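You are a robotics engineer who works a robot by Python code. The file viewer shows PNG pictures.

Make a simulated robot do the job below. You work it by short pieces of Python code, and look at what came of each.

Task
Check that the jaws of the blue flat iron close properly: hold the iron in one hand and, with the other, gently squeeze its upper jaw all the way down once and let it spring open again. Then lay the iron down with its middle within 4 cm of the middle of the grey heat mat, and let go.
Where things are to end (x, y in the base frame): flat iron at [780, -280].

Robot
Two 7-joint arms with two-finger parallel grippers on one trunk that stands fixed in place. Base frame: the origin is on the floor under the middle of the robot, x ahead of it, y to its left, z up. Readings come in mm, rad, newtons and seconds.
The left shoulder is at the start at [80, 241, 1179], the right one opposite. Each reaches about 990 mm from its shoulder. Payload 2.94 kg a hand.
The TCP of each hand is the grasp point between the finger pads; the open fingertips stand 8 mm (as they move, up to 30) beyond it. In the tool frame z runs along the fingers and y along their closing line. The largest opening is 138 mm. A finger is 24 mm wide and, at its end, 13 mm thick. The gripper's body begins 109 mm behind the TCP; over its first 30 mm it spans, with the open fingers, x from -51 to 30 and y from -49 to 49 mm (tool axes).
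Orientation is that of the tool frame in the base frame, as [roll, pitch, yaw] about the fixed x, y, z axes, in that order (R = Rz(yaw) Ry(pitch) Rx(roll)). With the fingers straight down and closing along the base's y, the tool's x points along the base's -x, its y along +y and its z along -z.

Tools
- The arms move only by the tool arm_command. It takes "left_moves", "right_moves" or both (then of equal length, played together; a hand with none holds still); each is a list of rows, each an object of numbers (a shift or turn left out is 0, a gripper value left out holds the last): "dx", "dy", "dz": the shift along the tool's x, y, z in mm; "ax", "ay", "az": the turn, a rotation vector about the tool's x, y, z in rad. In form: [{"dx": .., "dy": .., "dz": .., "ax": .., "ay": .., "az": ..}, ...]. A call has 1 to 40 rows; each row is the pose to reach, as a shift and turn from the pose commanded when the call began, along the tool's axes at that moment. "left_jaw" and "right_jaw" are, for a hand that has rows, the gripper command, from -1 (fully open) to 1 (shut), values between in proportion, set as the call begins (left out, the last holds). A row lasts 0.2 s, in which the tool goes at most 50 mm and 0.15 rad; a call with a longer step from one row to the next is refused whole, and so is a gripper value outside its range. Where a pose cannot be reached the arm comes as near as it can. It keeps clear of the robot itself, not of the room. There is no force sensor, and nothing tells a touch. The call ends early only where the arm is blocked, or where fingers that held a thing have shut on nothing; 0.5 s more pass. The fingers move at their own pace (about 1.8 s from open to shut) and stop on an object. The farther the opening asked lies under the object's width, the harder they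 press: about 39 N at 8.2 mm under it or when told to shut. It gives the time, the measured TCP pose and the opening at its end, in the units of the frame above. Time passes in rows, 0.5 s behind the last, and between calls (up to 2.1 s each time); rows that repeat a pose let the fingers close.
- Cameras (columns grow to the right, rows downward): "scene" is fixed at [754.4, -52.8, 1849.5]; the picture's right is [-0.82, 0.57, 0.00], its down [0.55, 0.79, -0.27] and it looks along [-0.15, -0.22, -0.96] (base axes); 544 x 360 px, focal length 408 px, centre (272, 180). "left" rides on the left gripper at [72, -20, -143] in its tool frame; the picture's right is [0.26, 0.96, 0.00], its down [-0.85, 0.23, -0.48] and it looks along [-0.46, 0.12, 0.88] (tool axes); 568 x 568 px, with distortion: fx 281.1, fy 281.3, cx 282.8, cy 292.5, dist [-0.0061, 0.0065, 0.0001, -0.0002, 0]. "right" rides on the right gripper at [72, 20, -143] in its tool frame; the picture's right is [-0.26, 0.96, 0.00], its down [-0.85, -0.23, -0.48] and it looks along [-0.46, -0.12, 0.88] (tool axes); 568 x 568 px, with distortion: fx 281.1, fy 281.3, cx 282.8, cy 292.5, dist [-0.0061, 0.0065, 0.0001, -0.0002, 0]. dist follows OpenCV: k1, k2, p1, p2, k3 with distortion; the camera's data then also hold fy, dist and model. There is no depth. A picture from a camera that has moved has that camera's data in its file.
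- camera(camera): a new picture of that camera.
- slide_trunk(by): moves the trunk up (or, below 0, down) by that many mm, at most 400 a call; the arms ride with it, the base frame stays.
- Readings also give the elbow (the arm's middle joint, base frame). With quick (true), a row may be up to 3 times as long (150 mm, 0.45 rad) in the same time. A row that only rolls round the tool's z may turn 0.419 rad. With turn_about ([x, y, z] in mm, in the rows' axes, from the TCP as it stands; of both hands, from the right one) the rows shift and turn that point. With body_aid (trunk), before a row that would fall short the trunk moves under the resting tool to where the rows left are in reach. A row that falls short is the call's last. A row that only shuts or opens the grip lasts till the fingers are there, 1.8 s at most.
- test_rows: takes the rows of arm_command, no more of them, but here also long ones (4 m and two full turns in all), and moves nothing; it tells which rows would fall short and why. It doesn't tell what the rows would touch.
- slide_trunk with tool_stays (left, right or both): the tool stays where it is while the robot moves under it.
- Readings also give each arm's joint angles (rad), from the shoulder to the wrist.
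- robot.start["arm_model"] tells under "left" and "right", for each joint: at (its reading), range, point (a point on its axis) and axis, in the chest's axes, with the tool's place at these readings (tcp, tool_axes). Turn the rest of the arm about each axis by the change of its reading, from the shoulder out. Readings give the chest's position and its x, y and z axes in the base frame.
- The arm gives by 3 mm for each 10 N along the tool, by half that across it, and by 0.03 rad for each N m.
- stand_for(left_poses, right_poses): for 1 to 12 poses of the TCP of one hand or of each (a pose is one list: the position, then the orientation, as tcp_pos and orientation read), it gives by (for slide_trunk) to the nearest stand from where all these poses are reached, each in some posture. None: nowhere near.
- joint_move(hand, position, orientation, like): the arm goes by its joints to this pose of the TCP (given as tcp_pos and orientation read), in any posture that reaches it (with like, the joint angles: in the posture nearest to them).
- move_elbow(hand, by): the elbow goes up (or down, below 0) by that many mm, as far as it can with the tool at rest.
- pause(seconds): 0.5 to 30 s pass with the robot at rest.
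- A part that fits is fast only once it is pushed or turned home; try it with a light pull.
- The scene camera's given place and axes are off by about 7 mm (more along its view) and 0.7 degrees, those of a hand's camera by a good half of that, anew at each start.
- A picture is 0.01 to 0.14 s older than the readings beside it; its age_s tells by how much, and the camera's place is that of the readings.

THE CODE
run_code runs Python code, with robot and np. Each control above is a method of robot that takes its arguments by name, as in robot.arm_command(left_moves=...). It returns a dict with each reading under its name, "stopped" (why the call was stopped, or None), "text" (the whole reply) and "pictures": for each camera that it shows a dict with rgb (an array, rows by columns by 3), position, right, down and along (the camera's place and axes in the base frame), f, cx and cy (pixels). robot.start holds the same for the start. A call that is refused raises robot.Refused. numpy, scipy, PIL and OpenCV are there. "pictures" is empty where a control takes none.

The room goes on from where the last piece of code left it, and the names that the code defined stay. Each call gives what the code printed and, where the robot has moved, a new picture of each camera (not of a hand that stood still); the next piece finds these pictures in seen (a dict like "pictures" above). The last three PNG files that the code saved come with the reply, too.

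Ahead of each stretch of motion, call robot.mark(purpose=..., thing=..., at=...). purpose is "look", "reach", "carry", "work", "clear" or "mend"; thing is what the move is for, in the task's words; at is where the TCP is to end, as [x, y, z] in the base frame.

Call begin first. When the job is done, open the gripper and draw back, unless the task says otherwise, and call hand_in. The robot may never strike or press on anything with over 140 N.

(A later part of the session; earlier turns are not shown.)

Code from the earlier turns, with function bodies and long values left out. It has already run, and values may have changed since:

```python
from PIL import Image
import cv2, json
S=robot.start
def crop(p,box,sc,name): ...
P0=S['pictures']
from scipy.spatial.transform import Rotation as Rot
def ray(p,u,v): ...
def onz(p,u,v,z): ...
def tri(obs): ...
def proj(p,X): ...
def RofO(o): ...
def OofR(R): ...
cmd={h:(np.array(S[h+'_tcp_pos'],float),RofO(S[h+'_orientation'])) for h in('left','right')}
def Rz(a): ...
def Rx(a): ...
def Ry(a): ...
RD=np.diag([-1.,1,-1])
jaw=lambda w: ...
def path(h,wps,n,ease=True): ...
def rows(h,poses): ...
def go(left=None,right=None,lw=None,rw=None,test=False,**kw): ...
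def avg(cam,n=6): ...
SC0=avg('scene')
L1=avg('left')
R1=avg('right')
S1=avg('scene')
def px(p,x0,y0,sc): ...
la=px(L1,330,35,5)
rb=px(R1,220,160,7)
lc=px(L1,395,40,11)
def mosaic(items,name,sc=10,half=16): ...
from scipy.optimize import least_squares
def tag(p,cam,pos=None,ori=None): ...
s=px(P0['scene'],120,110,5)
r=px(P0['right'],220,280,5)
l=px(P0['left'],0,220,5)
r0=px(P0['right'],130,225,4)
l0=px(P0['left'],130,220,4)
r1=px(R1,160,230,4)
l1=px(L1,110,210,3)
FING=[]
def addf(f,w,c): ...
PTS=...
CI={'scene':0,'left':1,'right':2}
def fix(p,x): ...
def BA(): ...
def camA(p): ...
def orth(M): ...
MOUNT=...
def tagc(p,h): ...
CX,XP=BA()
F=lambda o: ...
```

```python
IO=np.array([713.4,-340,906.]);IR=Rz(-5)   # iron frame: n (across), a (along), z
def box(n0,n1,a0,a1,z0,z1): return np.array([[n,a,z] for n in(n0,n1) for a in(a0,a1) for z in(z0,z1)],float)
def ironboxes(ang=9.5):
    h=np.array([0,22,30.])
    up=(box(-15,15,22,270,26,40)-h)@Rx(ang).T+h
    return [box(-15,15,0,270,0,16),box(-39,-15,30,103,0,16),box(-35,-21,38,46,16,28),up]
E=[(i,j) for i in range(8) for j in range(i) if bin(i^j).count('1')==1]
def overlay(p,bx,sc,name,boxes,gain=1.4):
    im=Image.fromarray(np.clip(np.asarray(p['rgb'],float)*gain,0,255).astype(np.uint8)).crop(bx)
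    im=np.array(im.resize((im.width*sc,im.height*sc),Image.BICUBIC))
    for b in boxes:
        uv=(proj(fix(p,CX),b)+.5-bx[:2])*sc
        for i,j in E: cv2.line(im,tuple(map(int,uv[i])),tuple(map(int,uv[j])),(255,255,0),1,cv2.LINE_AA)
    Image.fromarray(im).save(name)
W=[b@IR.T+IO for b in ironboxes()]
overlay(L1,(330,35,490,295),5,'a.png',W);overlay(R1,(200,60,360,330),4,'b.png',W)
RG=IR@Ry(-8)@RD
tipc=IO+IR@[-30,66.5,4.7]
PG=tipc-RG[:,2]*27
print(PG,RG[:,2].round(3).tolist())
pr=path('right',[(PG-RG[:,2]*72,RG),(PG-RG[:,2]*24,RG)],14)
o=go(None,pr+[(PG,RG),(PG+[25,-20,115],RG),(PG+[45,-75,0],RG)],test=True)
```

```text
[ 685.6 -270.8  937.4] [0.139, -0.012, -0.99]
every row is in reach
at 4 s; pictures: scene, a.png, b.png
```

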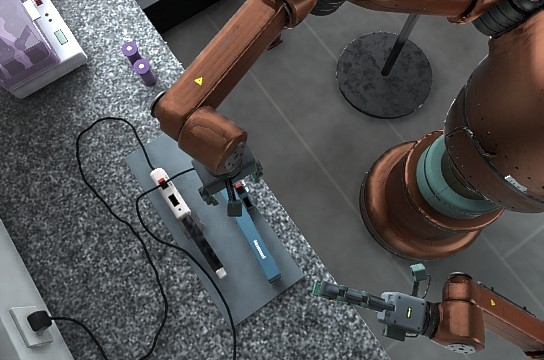

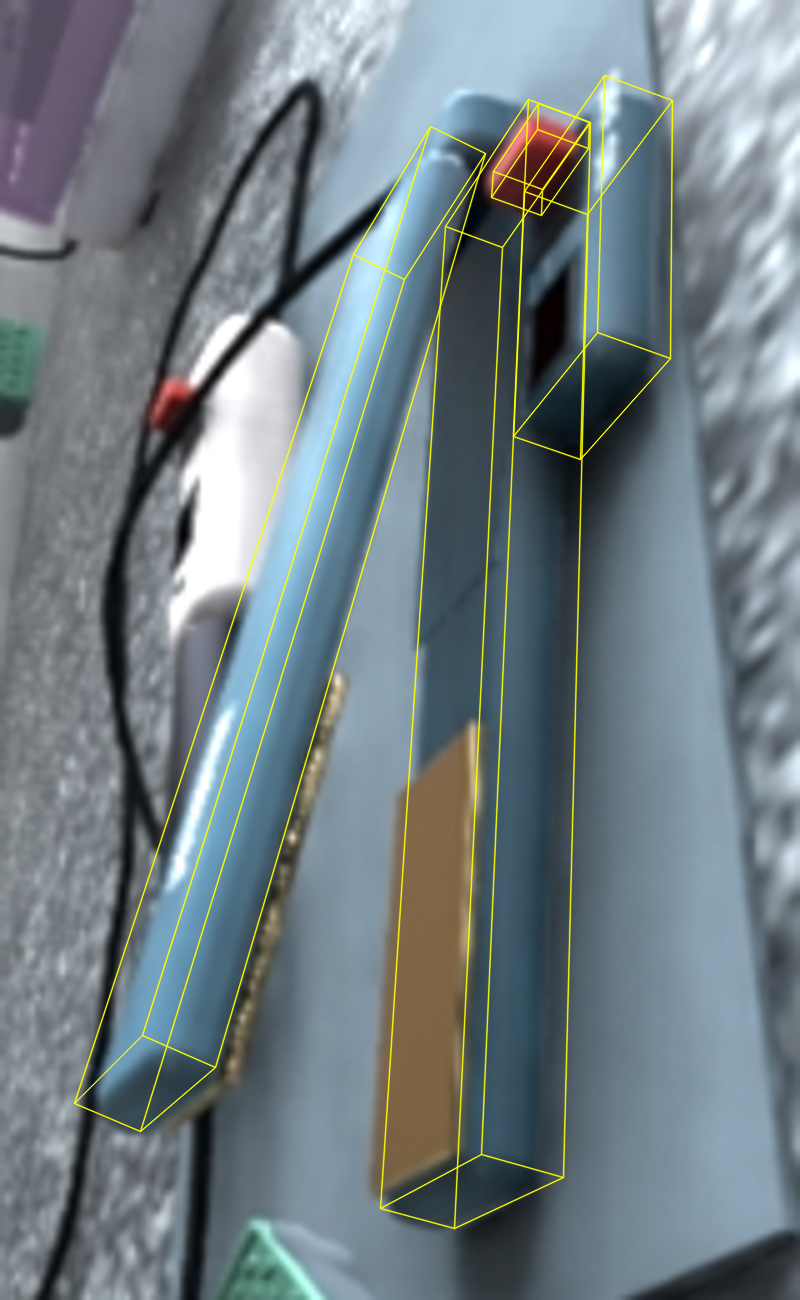

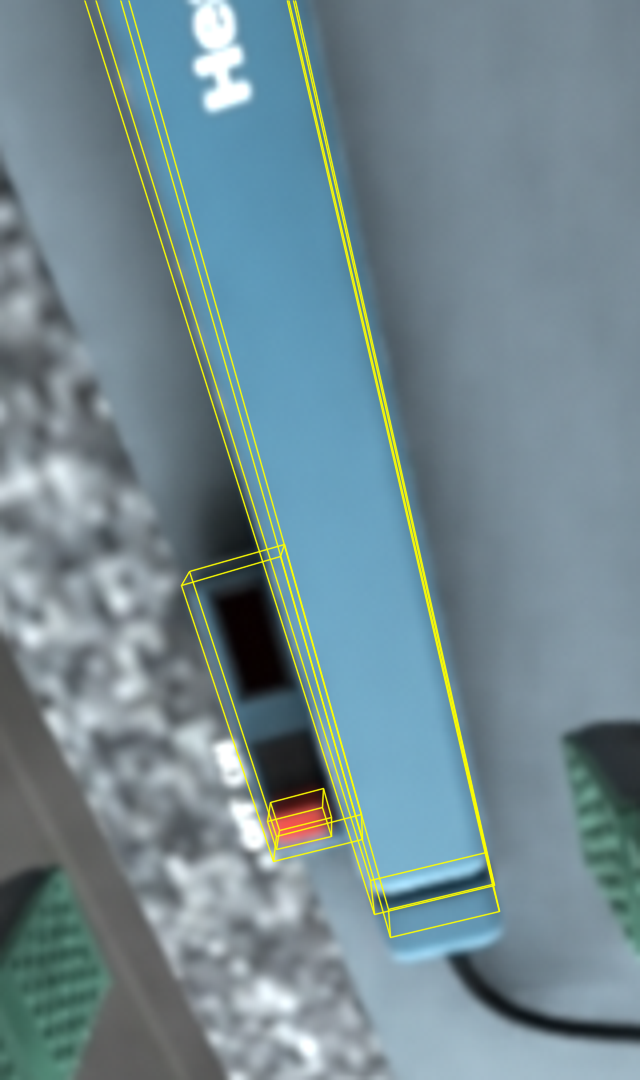

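```python
robot.mark(purpose='reach',thing='blue flat iron',at=PG.tolist())
o=go(None,pr,rw=96)
R2=tagc(avg('right'),'right');L2=tagc(avg('left'),'left')
def fingerboxes(p,R,w,zt):
    return [box(-12,12,sy*w/2,sy*(w/2+4),zt-28,zt)@R.T+p for sy in(-1,1)]
FB=fingerboxes(R2['tp'],R2['tR'],96,22)
overlay(R2,(150,180,450,380),4,'a.png',W+FB);overlay(L2,(340,20,490,170),7,'b.png',W[1:3]+FB)
```

```text
Traceback (most recent call last):
  File "code11", line 3, in <module>
    o=go(None,pr,rw=96)
  File "code3", line 35, in go
    o=robot.arm_command(**a);print(o['text'])
Refused: row 6 steps farther than a row can; nothing moved
at 4 s; pictures: scene
```

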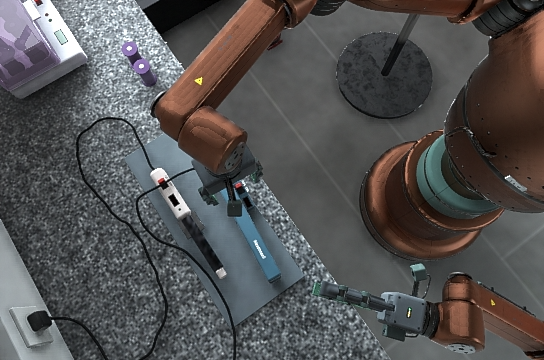

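```python
pr=path('right',[(PG-RG[:,2]*66,RG),(PG-RG[:,2]*24,RG)],17)
robot.mark(purpose='reach',thing='blue flat iron',at=PG.tolist())
o=go(None,pr,rw=96)
R2=tagc(avg('right'),'right');L2=tagc(avg('left'),'left')
def fingerboxes(p,R,w,zt):
    return [box(-12,12,sy*w/2,sy*(w/2+4),zt-28,zt)@R.T+p for sy in(-1,1)]
FB=fingerboxes(R2['tp'],R2['tR'],96,22)
print(cmd['right'][0])
overlay(R2,(150,180,450,380),4,'a.png',W+FB);overlay(L2,(340,20,490,170),7,'b.png',W[1:3]+FB)
```

```text
clock: 8.1
left_tcp_pos: [673.6, 2.5, 1045.7]
left_orientation: [-1.569, -0.004, -2.444]
left_width: 114.9
left_joint angles: [0.625, 0.62, -0.599, 2.061, 0.499, -0.445, 1.936]
left_elbow: [278.5, 427.0, 899.7]
right_tcp_pos: [682.7, -272.4, 963.5]
right_orientation: [3.141, 0.137, 3.053]
right_width: 96.1
right_joint angles: [1.691, 1.117, -1.559, 1.325, -1.386, 1.339, -2.512]
right_elbow: [367.1, -471.3, 1256.1]
right joints allow a turn about the tool's z of: [5.585, -0.349]
trunk travel left (down, up): [-329.0, 405.0]
chest position: [36.7, 1.7, 1157.8]
chest axes: [[0.995, 0.0, -0.1003], [0.0, 1.0, 0.0], [0.1003, 0.0, 0.995]]
right [ 682.1 -273.3  962.7] [-3.141, 0.138, 3.052]
left [ 675.9    1.4 1045.4] [-1.569, -0.005, -2.443]
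[ 682.2 -270.5  961.2]
at 8 s; pictures: scene, right, a.png, b.png
```

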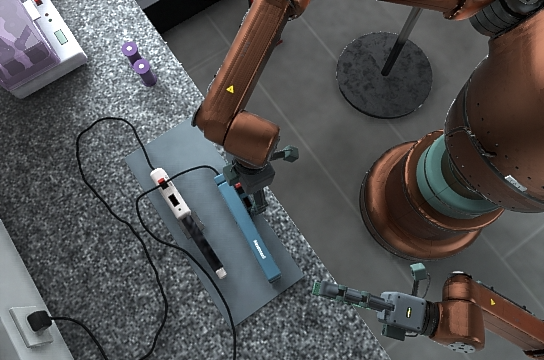

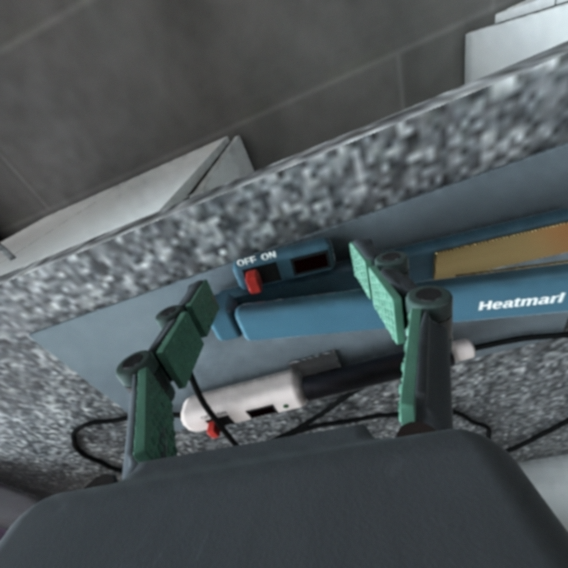

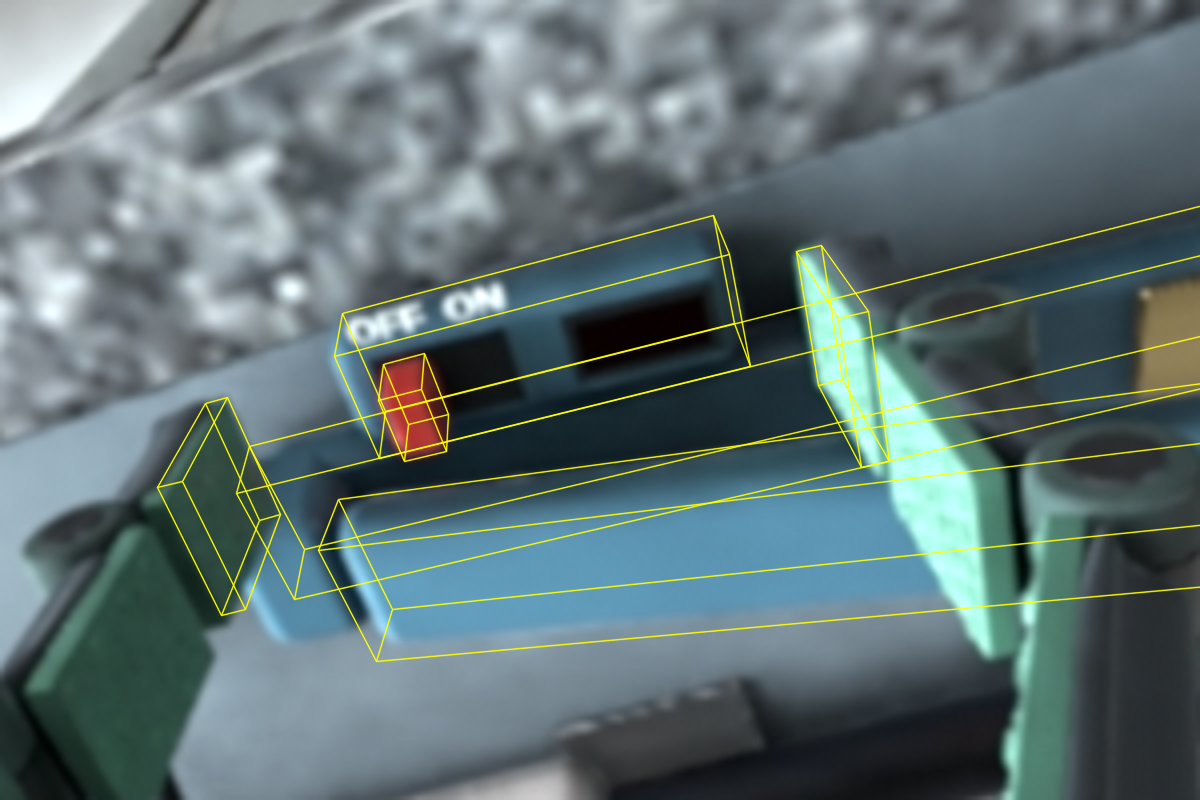

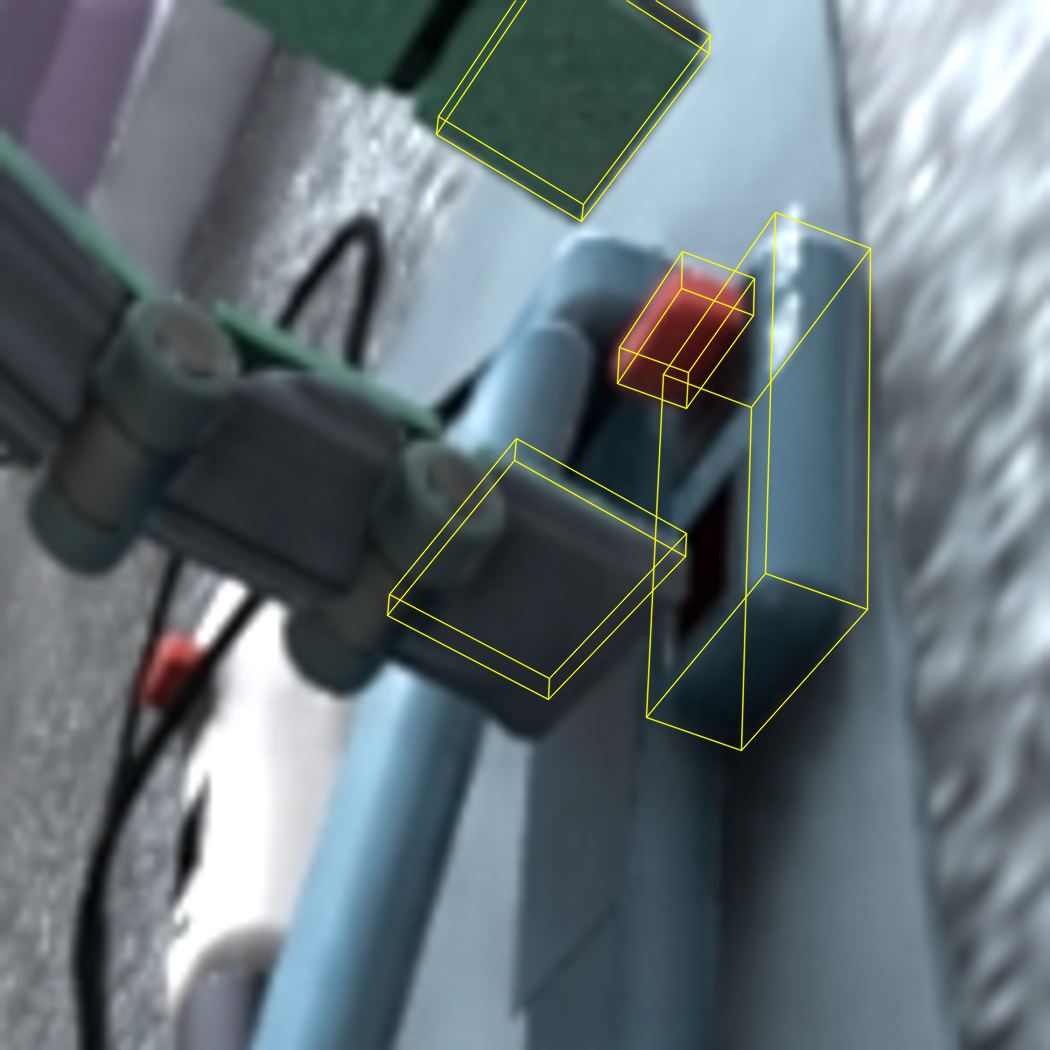

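```python
PG2=PG+[0.9,2.0,-1.5]
robot.mark(purpose='reach',thing='blue flat iron',at=PG2.tolist())
o=go(None,path('right',[(PG2,RG)],4))
if not o['stopped']:
    o=go(None,[(PG2,RG)],rw=61)
R3=tagc(avg('right'),'right');L3=tagc(avg('left'),'left')
FB=fingerboxes(R3['tp'],R3['tR'],o['right_width'],26.5)
overlay(R3,(150,180,450,380),4,'a.png',W[1:3]);overlay(L3,(340,20,490,170),7,'b.png',[])
```

```text
clock: 9.5
left_tcp_pos: [673.5, 2.5, 1045.8]
left_orientation: [-1.569, -0.004, -2.444]
left_width: 114.9
left_joint angles: [0.625, 0.62, -0.599, 2.061, 0.499, -0.445, 1.936]
left_elbow: [278.5, 427.0, 899.7]
right_tcp_pos: [685.1, -269.3, 935.8]
right_orientation: [3.141, 0.138, 3.051]
right_width: 96.1
right_joint angles: [1.655, 1.091, -1.564, 1.312, -1.405, 1.3, -2.503]
right_elbow: [372.5, -468.1, 1245.6]
right joints allow a turn about the tool's z of: [5.585, -0.349]
trunk travel left (down, up): [-329.0, 405.0]
chest position: [36.6, 1.6, 1157.8]
chest axes: [[0.995, 0.0, -0.1002], [0.0, 1.0, 0.0], [0.1002, 0.0, 0.995]]
clock: 10.7
left_tcp_pos: [673.3, 2.3, 1045.8]
left_orientation: [-1.569, -0.004, -2.444]
left_width: 114.9
left_joint angles: [0.625, 0.62, -0.599, 2.061, 0.499, -0.445, 1.936]
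left_elbow: [278.5, 427.0, 899.7]
right_tcp_pos: [685.5, -268.6, 937.4]
right_orientation: [3.141, 0.138, 3.051]
right_width: 76.0
right_joint angles: [1.656, 1.091, -1.564, 1.311, -1.405, 1.302, -2.505]
right_elbow: [373.0, -469.5, 1244.6]
right joints allow a turn about the tool's z of: [5.585, -0.349]
trunk travel left (down, up): [-329.0, 405.0]
chest position: [36.4, 1.5, 1157.9]
chest axes: [[0.995, -0.0001, -0.1001], [0.0001, 1.0, 0.0002], [0.1001, -0.0002, 0.995]]
right [ 686.2 -270.4  938.5] [-3.141, 0.139, 3.051]
left [ 675.7    1.2 1045.5] [-1.569, -0.005, -2.443]
at 11 s; pictures: scene, right, a.png, b.png
```

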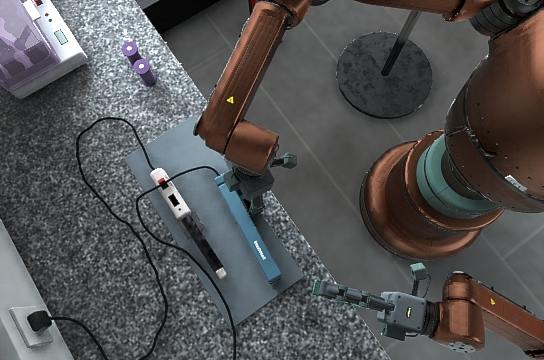

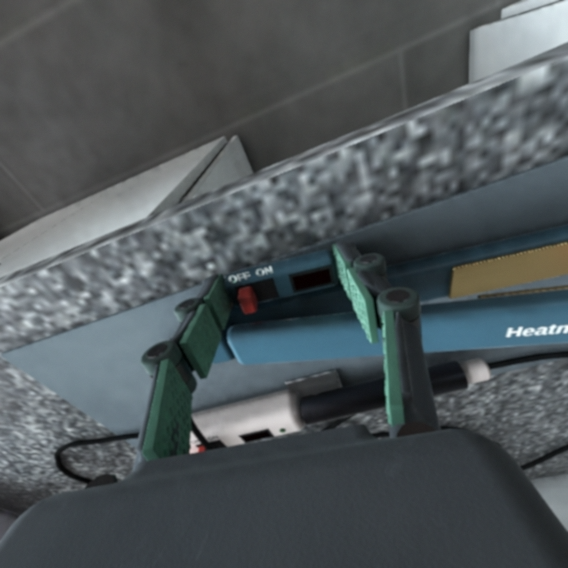

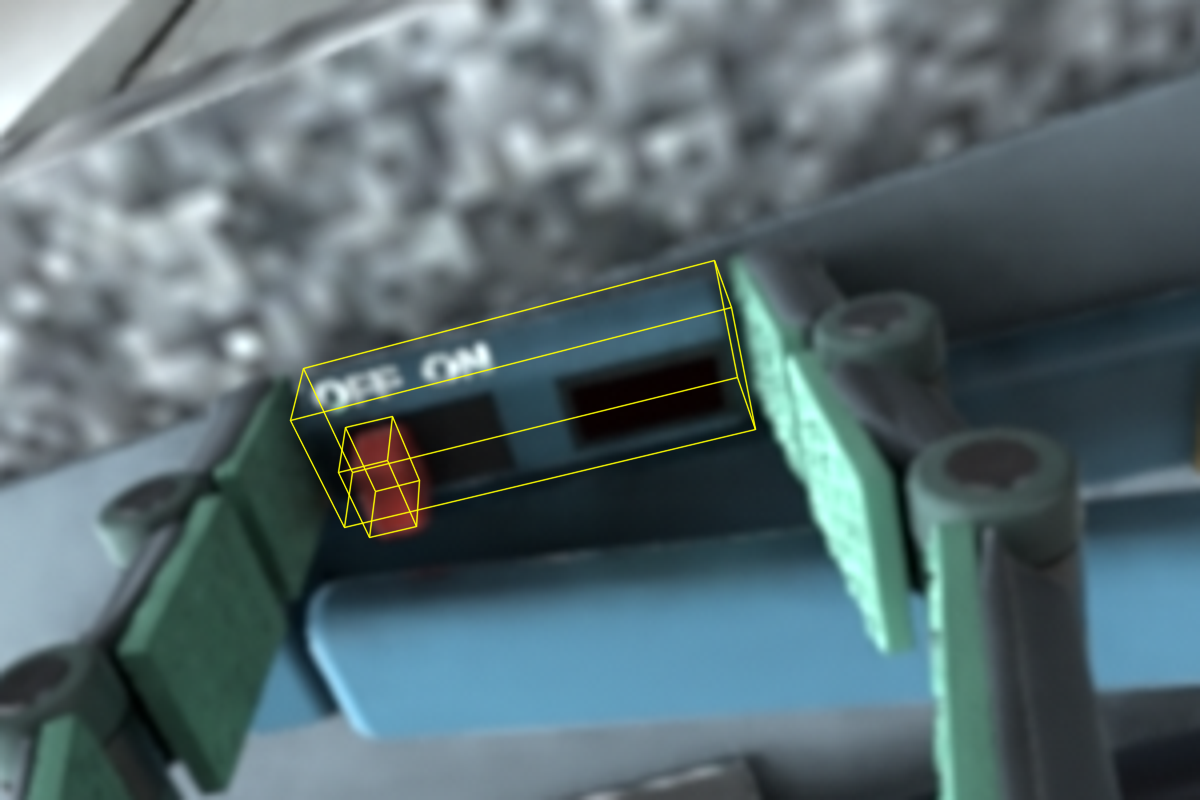

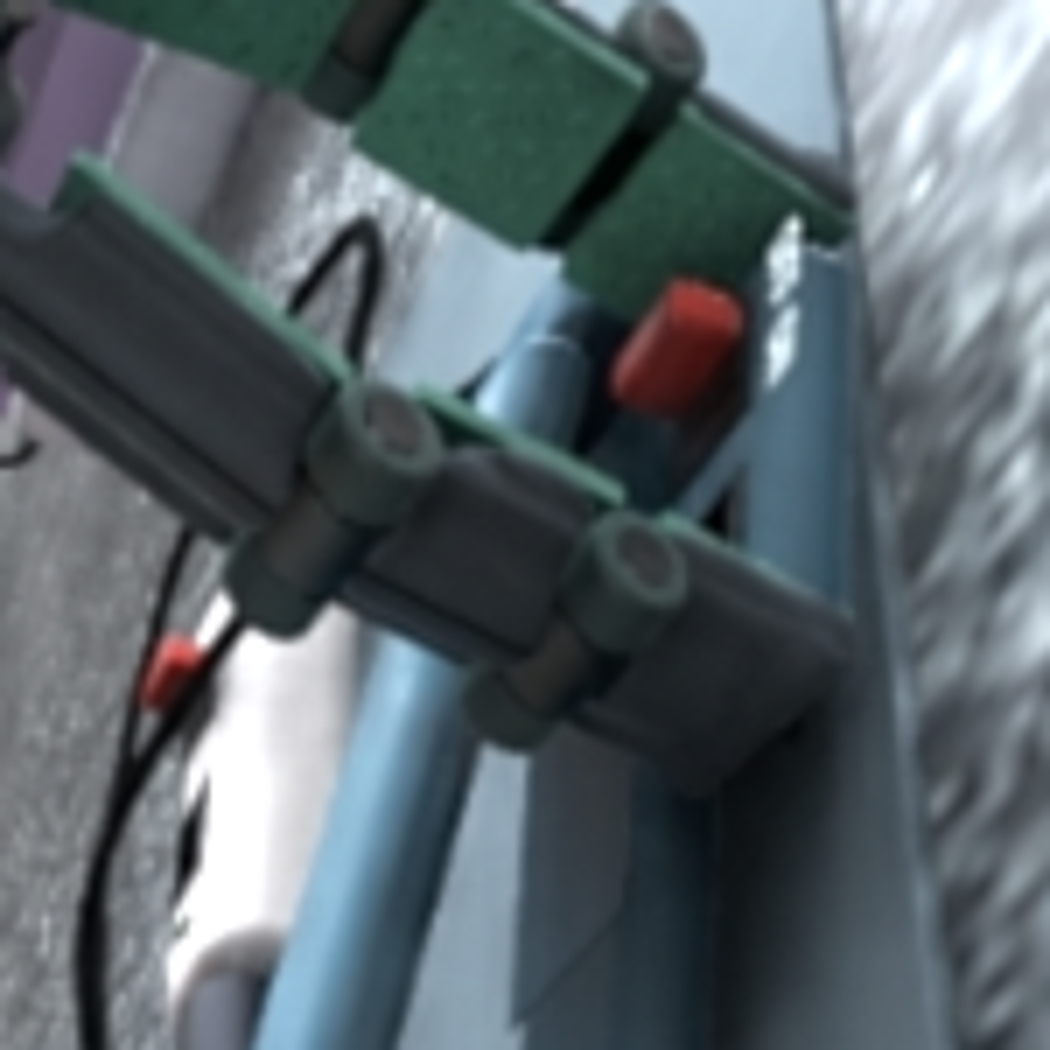

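```python
PH=PG2+[15,-20,100]
robot.mark(purpose='carry',thing='blue flat iron',at=PH.tolist())
o=go(None,path('right',[(PG2+[2,-3,35],RG)],5))
R4=tagc(avg('right'),'right');L4=tagc(avg('left'),'left')
W4=[b+cmd['right'][0]-PG2 for b in W]
overlay(R4,(150,180,568,470),3,'a.png',W4);overlay(L4,(280,0,490,295),4,'b.png',W4)
```

```text
clock: 12.3
left_tcp_pos: [673.7, 2.3, 1045.7]
left_orientation: [-1.569, -0.004, -2.444]
left_width: 114.9
left_joint angles: [0.625, 0.62, -0.599, 2.061, 0.499, -0.445, 1.936]
left_elbow: [278.5, 427.0, 899.7]
right_tcp_pos: [687.7, -272.3, 973.2]
right_orientation: [3.14, 0.136, 3.052]
right_width: 76.0
right_joint angles: [1.698, 1.105, -1.541, 1.288, -1.384, 1.367, -2.531]
right_elbow: [369.6, -468.2, 1254.4]
right joints allow a turn about the tool's z of: [5.585, -0.349]
trunk travel left (down, up): [-329.0, 405.0]
chest position: [36.8, 1.5, 1157.8]
chest axes: [[0.9949, 0.0, -0.1004], [0.0, 1.0, 0.0002], [0.1004, -0.0002, 0.9949]]
right [ 687.8 -272.9  973.6] [3.142, 0.136, 3.052]
left [ 676.     1.1 1045.3] [-1.569, -0.005, -2.443]
at 12 s; pictures: scene, right, a.png, b.png
```

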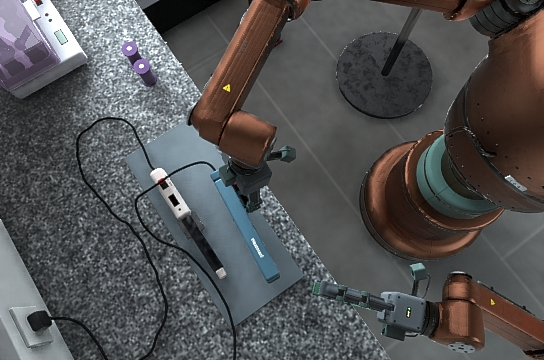

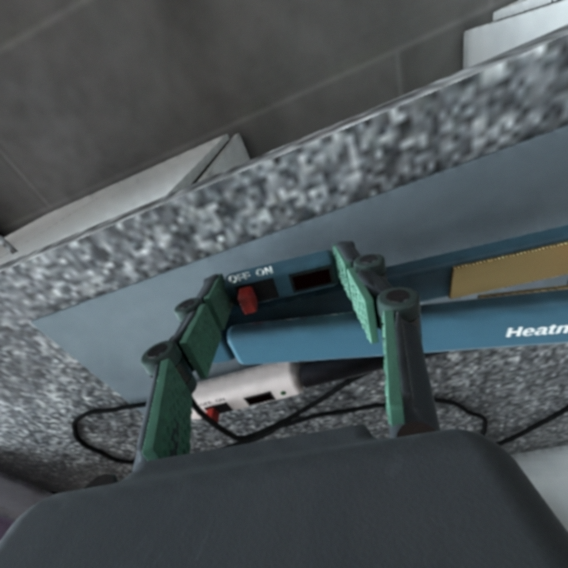

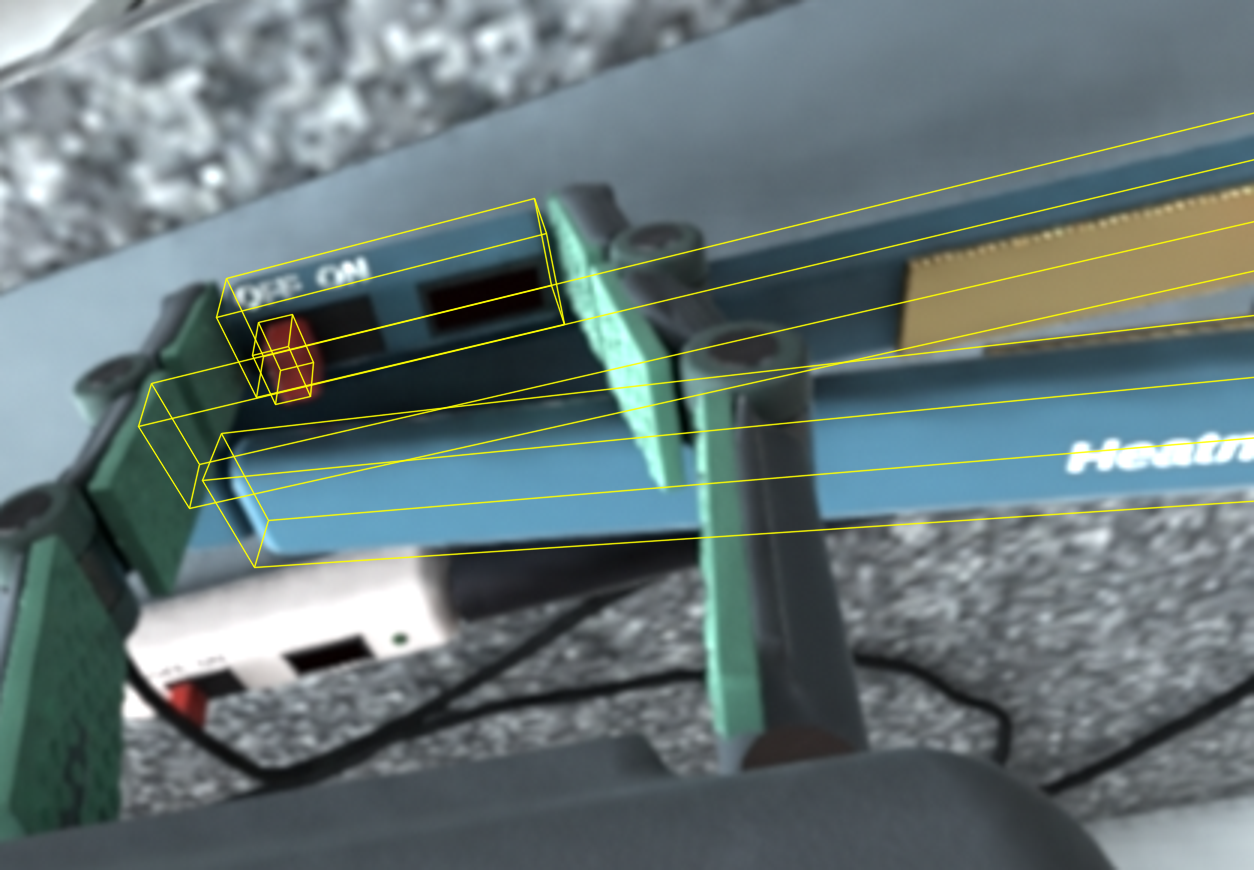

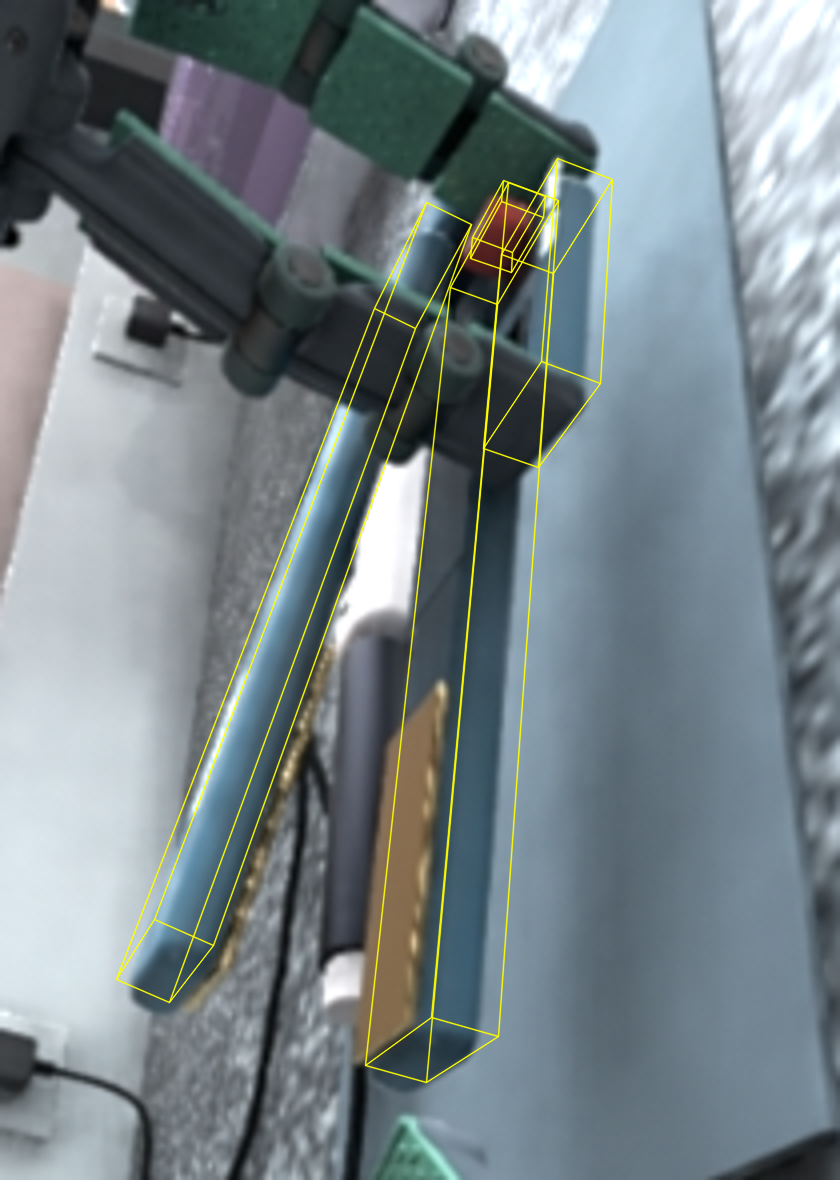

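```python
IOH=IO+(PH-PG2)+[0.5,1.5,1.5]
RL2=Rz(65)@Rx(-90)@RD
PL=IOH+IR@[0,238,39]-RL2[:,2]*17
print(PL)
pl=path('left',[(PL-RL2[:,2]*55,RL2),(PL,RL2)],14)
pr=path('right',[(PH,RG)],6);pr+=[pr[-1]]*8
t=go(pl,pr,test=True)
if 'every row' in t['text']:
    robot.mark(purpose='reach',thing='upper jaw of the flat iron',at=PL.tolist())
    o=go(pl,pr,lw=108)
    R5=tagc(avg('right'),'right');L5=tagc(avg('left'),'left')
    W5=[b@IR.T+IOH for b in ironboxes()]
    overlay(L5,(100,60,460,420),3,'a.png',W5+fingerboxes(L5['tp'],L5['tR'],108,19),1.1)
```

```text
[ 734.2 -114.2 1046.5]
every row is in reach
clock: 16.1
left_tcp_pos: [734.1, -113.7, 1047.0]
left_orientation: [-1.568, -0.002, -2.01]
left_width: 108.1
left_joint angles: [0.646, -0.122, -0.513, 1.681, -0.405, -0.682, 2.082]
left_elbow: [265.5, 162.5, 847.7]
right_tcp_pos: [700.6, -288.7, 1036.7]
right_orientation: [3.14, 0.136, 3.052]
right_width: 76.0
right_joint angles: [1.784, 1.11, -1.541, 1.187, -1.333, 1.466, -2.62]
right_elbow: [366.3, -464.1, 1281.9]
left joints allow a turn about the tool's z of: [6.283, -0.175]
right joints allow a turn about the tool's z of: [5.76, -0.349]
trunk travel left (down, up): [-329.0, 405.0]
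chest position: [36.6, 0.1, 1156.7]
chest axes: [[0.995, 0.0, -0.1003], [0.0, 1.0, 0.0004], [0.1003, -0.0004, 0.995]]
right [ 700.2 -288.6 1037.4] [3.14, 0.137, 3.051]
left [ 735.5 -114.5 1046.7] [-1.566, -0.001, -2.009]
at 16 s; pictures: scene, right, left, a.png
```

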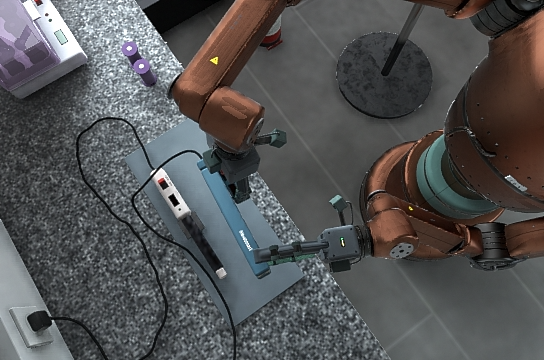

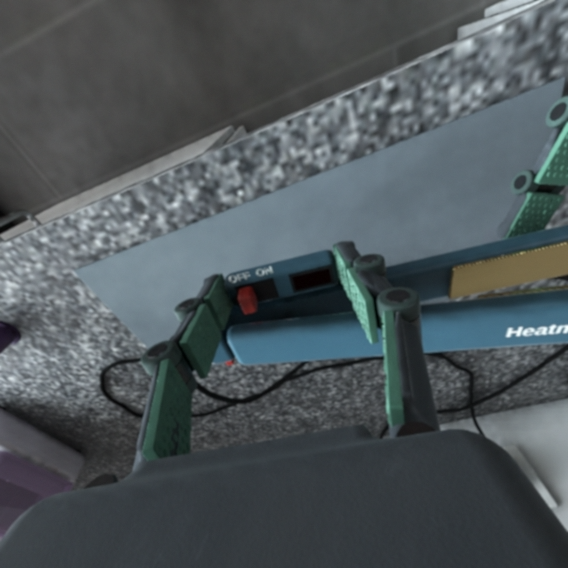

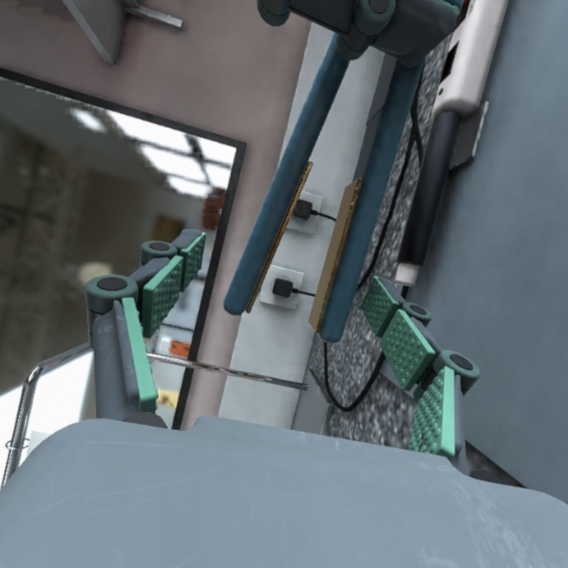

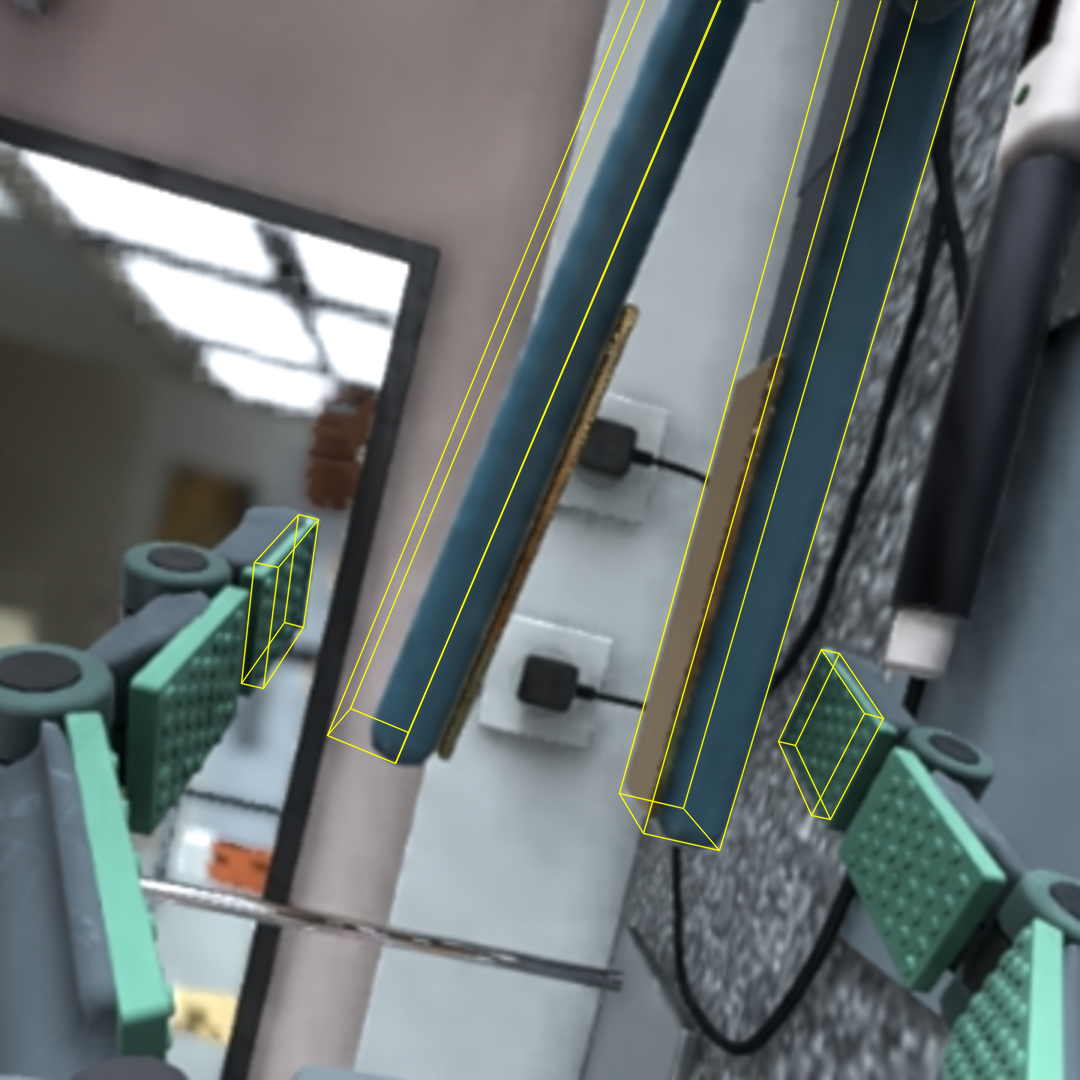

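```python
def sideview(p,name,n=-13,a0=150,a1=285,z0=-25,z1=95,sc=8,gain=1.6,O=None):
    O=IOH if O is None else O
    A,Z=np.meshgrid(np.arange(a0,a1,1/sc),np.arange(z1,z0,-1/sc))
    X=np.stack([np.full(A.size,n),A.ravel(),Z.ravel()],1)@IR.T+O
    uv=proj(fix(p,CX),X).reshape(*A.shape,2).astype(np.float32)
    im=cv2.remap(np.clip(np.asarray(p['rgb'],float)*gain,0,255).astype(np.uint8),uv[...,0],uv[...,1],cv2.INTER_CUBIC)
    for z in range(int(np.ceil(z0/5))*5,z1,5):
        y=int((z1-z)*sc);cv2.putText(im,str(z),(2,y+4),0,.45,(255,255,0),1)
        for x in range(60,im.shape[1],160): cv2.line(im,(x,y),(x+14,y),(255,255,0),1)
    for a in range(a0,a1,10): cv2.putText(im,'|'+str(a),(int((a-a0)*sc),14),0,.45,(255,0,0),1)
    Image.fromarray(im).save(name)
sideview(L5,'a.png')
print(IR.T@(L5['tp']-IOH), IR.T@(fix(L5,CX)['position']-IOH))
```

```text
[-14.7 243.7  39.2] [-175.4  226.7   60.4]
at 16 s; pictures: a.png
```

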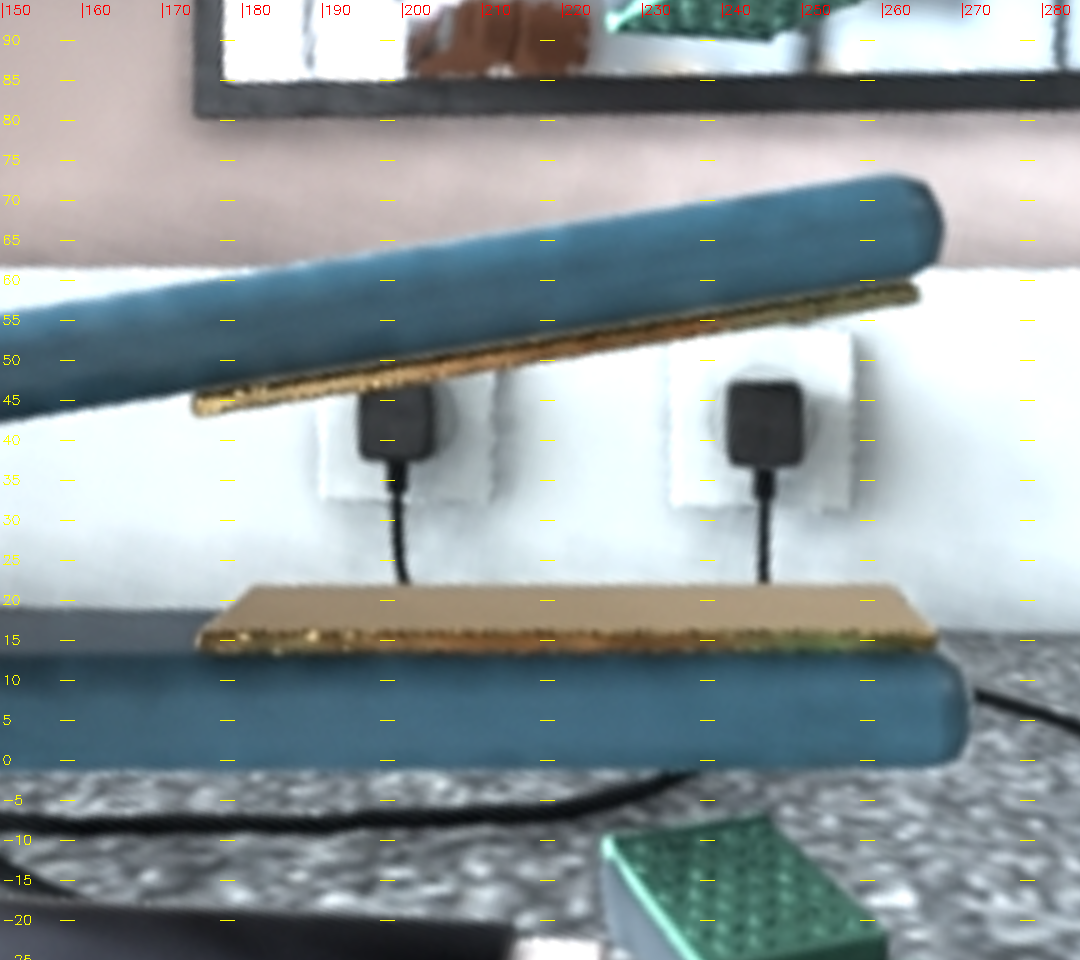

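```python
zl=lambda z:PL+[0,0,z-39.2]
robot.mark(purpose='work',thing='upper jaw of the flat iron',at=zl(15.2).tolist())
import io,contextlib
def q(*a,**k):
    with contextlib.redirect_stdout(io.StringIO()): o=go(*a,**k)
    print(o['clock'],o['stopped'],o['left_tcp_pos'],o['left_width'],o['right_tcp_pos'],o['right_orientation'],o['right_width']);return o
for w,z in((72,31),(58,24),(44,17.5),(32,15.2)):
    o=q([(zl(z),RL2)],None,lw=w)
    if o['stopped']:break
R6=tagc(avg('right',3),'right');L6=tagc(avg('left',3),'left')
sideview(L6,'a.png',a0=120,z0=-25,z1=65,sc=7)
crop(L6,(230,130,420,380),4,'b.png')
```

```text
17.0 None [734.0, -113.4, 1038.1] 72.2 [700.3, -288.8, 1036.9] [-3.14, 0.136, 3.053] 76.0
17.9 None [733.8, -113.0, 1032.5] 58.2 [700.3, -288.6, 1037.2] [-3.139, 0.134, 3.053] 76.0
18.6 None [735.8, -114.6, 1026.7] 44.5 [700.8, -288.6, 1038.1] [-3.14, 0.136, 3.051] 76.0
19.6 None [734.8, -112.5, 1024.4] 37.9 [699.9, -288.8, 1037.3] [3.138, 0.134, 3.051] 76.0
right [ 700.4 -288.1 1039.8] [3.138, 0.138, 3.05]
left [ 735.9 -113.5 1024.4] [-1.569, -0.001, -2.01]
at 20 s; pictures: scene, left, a.png, b.png
```

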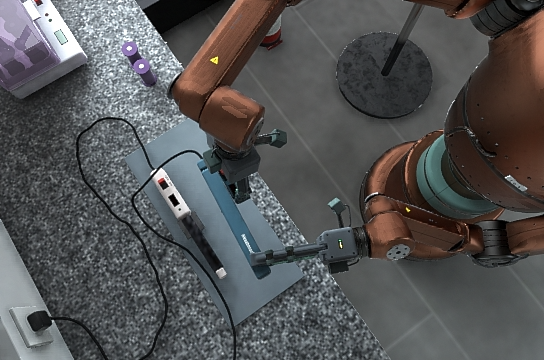

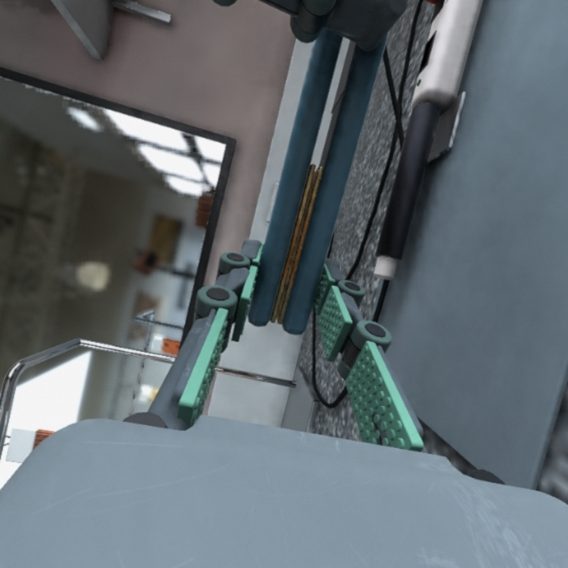

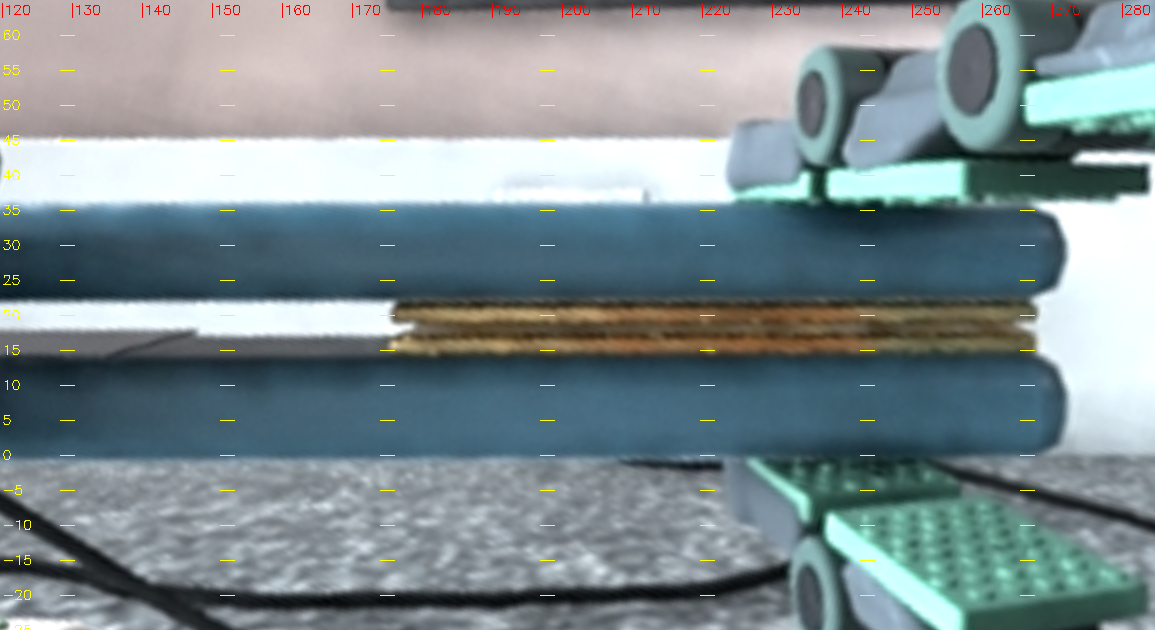

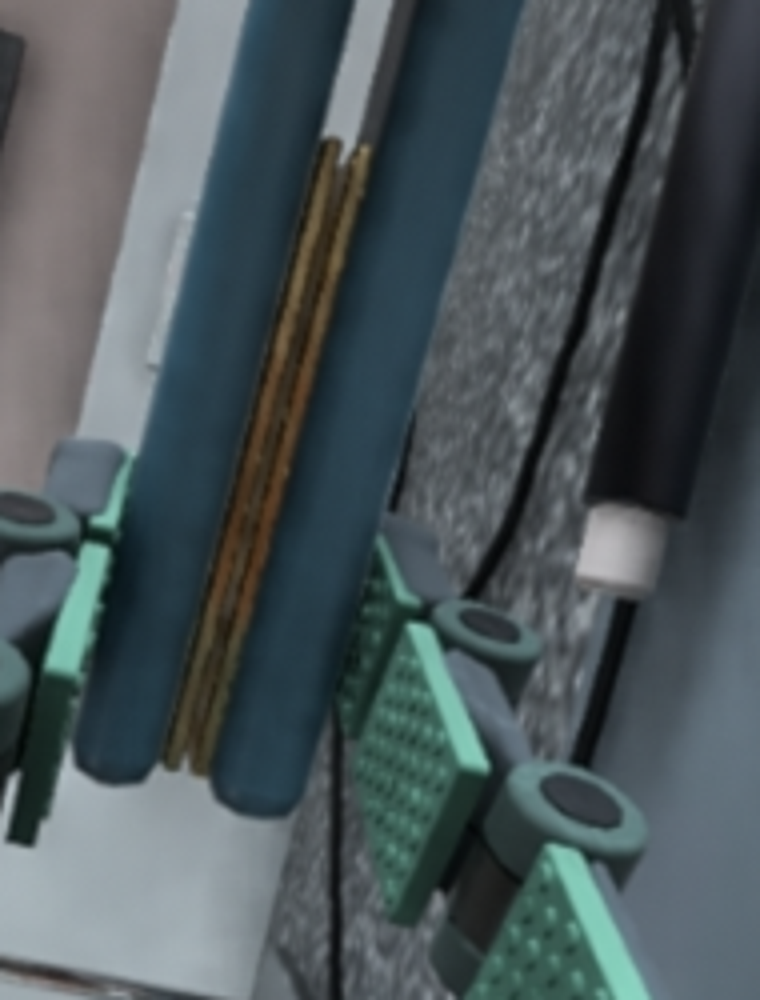

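```python
PLB=zl(38)-RL2[:,2]*70
PLE=np.array([625,-30,1075.])
robot.mark(purpose='clear',thing='upper jaw of the flat iron',at=PLE.tolist())
pl=[(zl(z),RL2) for z in(16,17,20,26,32,36)]
sv=cmd['left'];cmd['left']=pl[-1];pl+=path('left',[(PLB,RL2),(PLE,Rz(-12)@RL2)],8);cmd['left']=sv
o=q(pl,None,lw=110)
R7=tagc(avg('right',3),'right');L7=tagc(avg('left',3),'left');S7=tag(avg('scene'),'scene')
sideview(L7,'a.png',a0=0,z0=-25,z1=95,sc=4)
Image.fromarray(np.clip(np.hstack([R5['rgb'][200:400,180:],R7['rgb'][200:400,180:]])*1.4,0,255).astype(np.uint8)).resize((1552,400),Image.BICUBIC).save('b.png')
for n,(u,v,z) in dict(hRN=(212,295,925),hFN=(352,505,925),stR=(368,500,907),stF=(428,585,907),tip=(535,820,925)).items(): print(n,onz(*F(s(u,v)),z))
print(onz(*F((R1,381,180)),907),onz(*F((R1,390,231)),907),onz(*F((R1,400,232)),925))
```

```text
24.0 None [627.1, -29.4, 1077.0] 110.1 [700.1, -288.9, 1037.0] [3.141, 0.137, 3.051] 76.0
right [ 700.3 -288.8 1039.5] [3.141, 0.137, 3.052]
left [ 627.7  -28.6 1077.1] [-1.57, -0.001, -2.214]
hRN [ 814.6 -434.   925. ]
hFN [ 813.  -309.4  925. ]
stR [ 806.7 -312.1  907. ]
stF [ 804.8 -261.8  907. ]
tip [ 820.7 -141.8  925. ]
[ 809.6 -259.   907. ] [ 808.8 -310.5  907. ] [ 812.9 -307.4  925. ]
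at 24 s; pictures: scene, left, a.png, b.png
```

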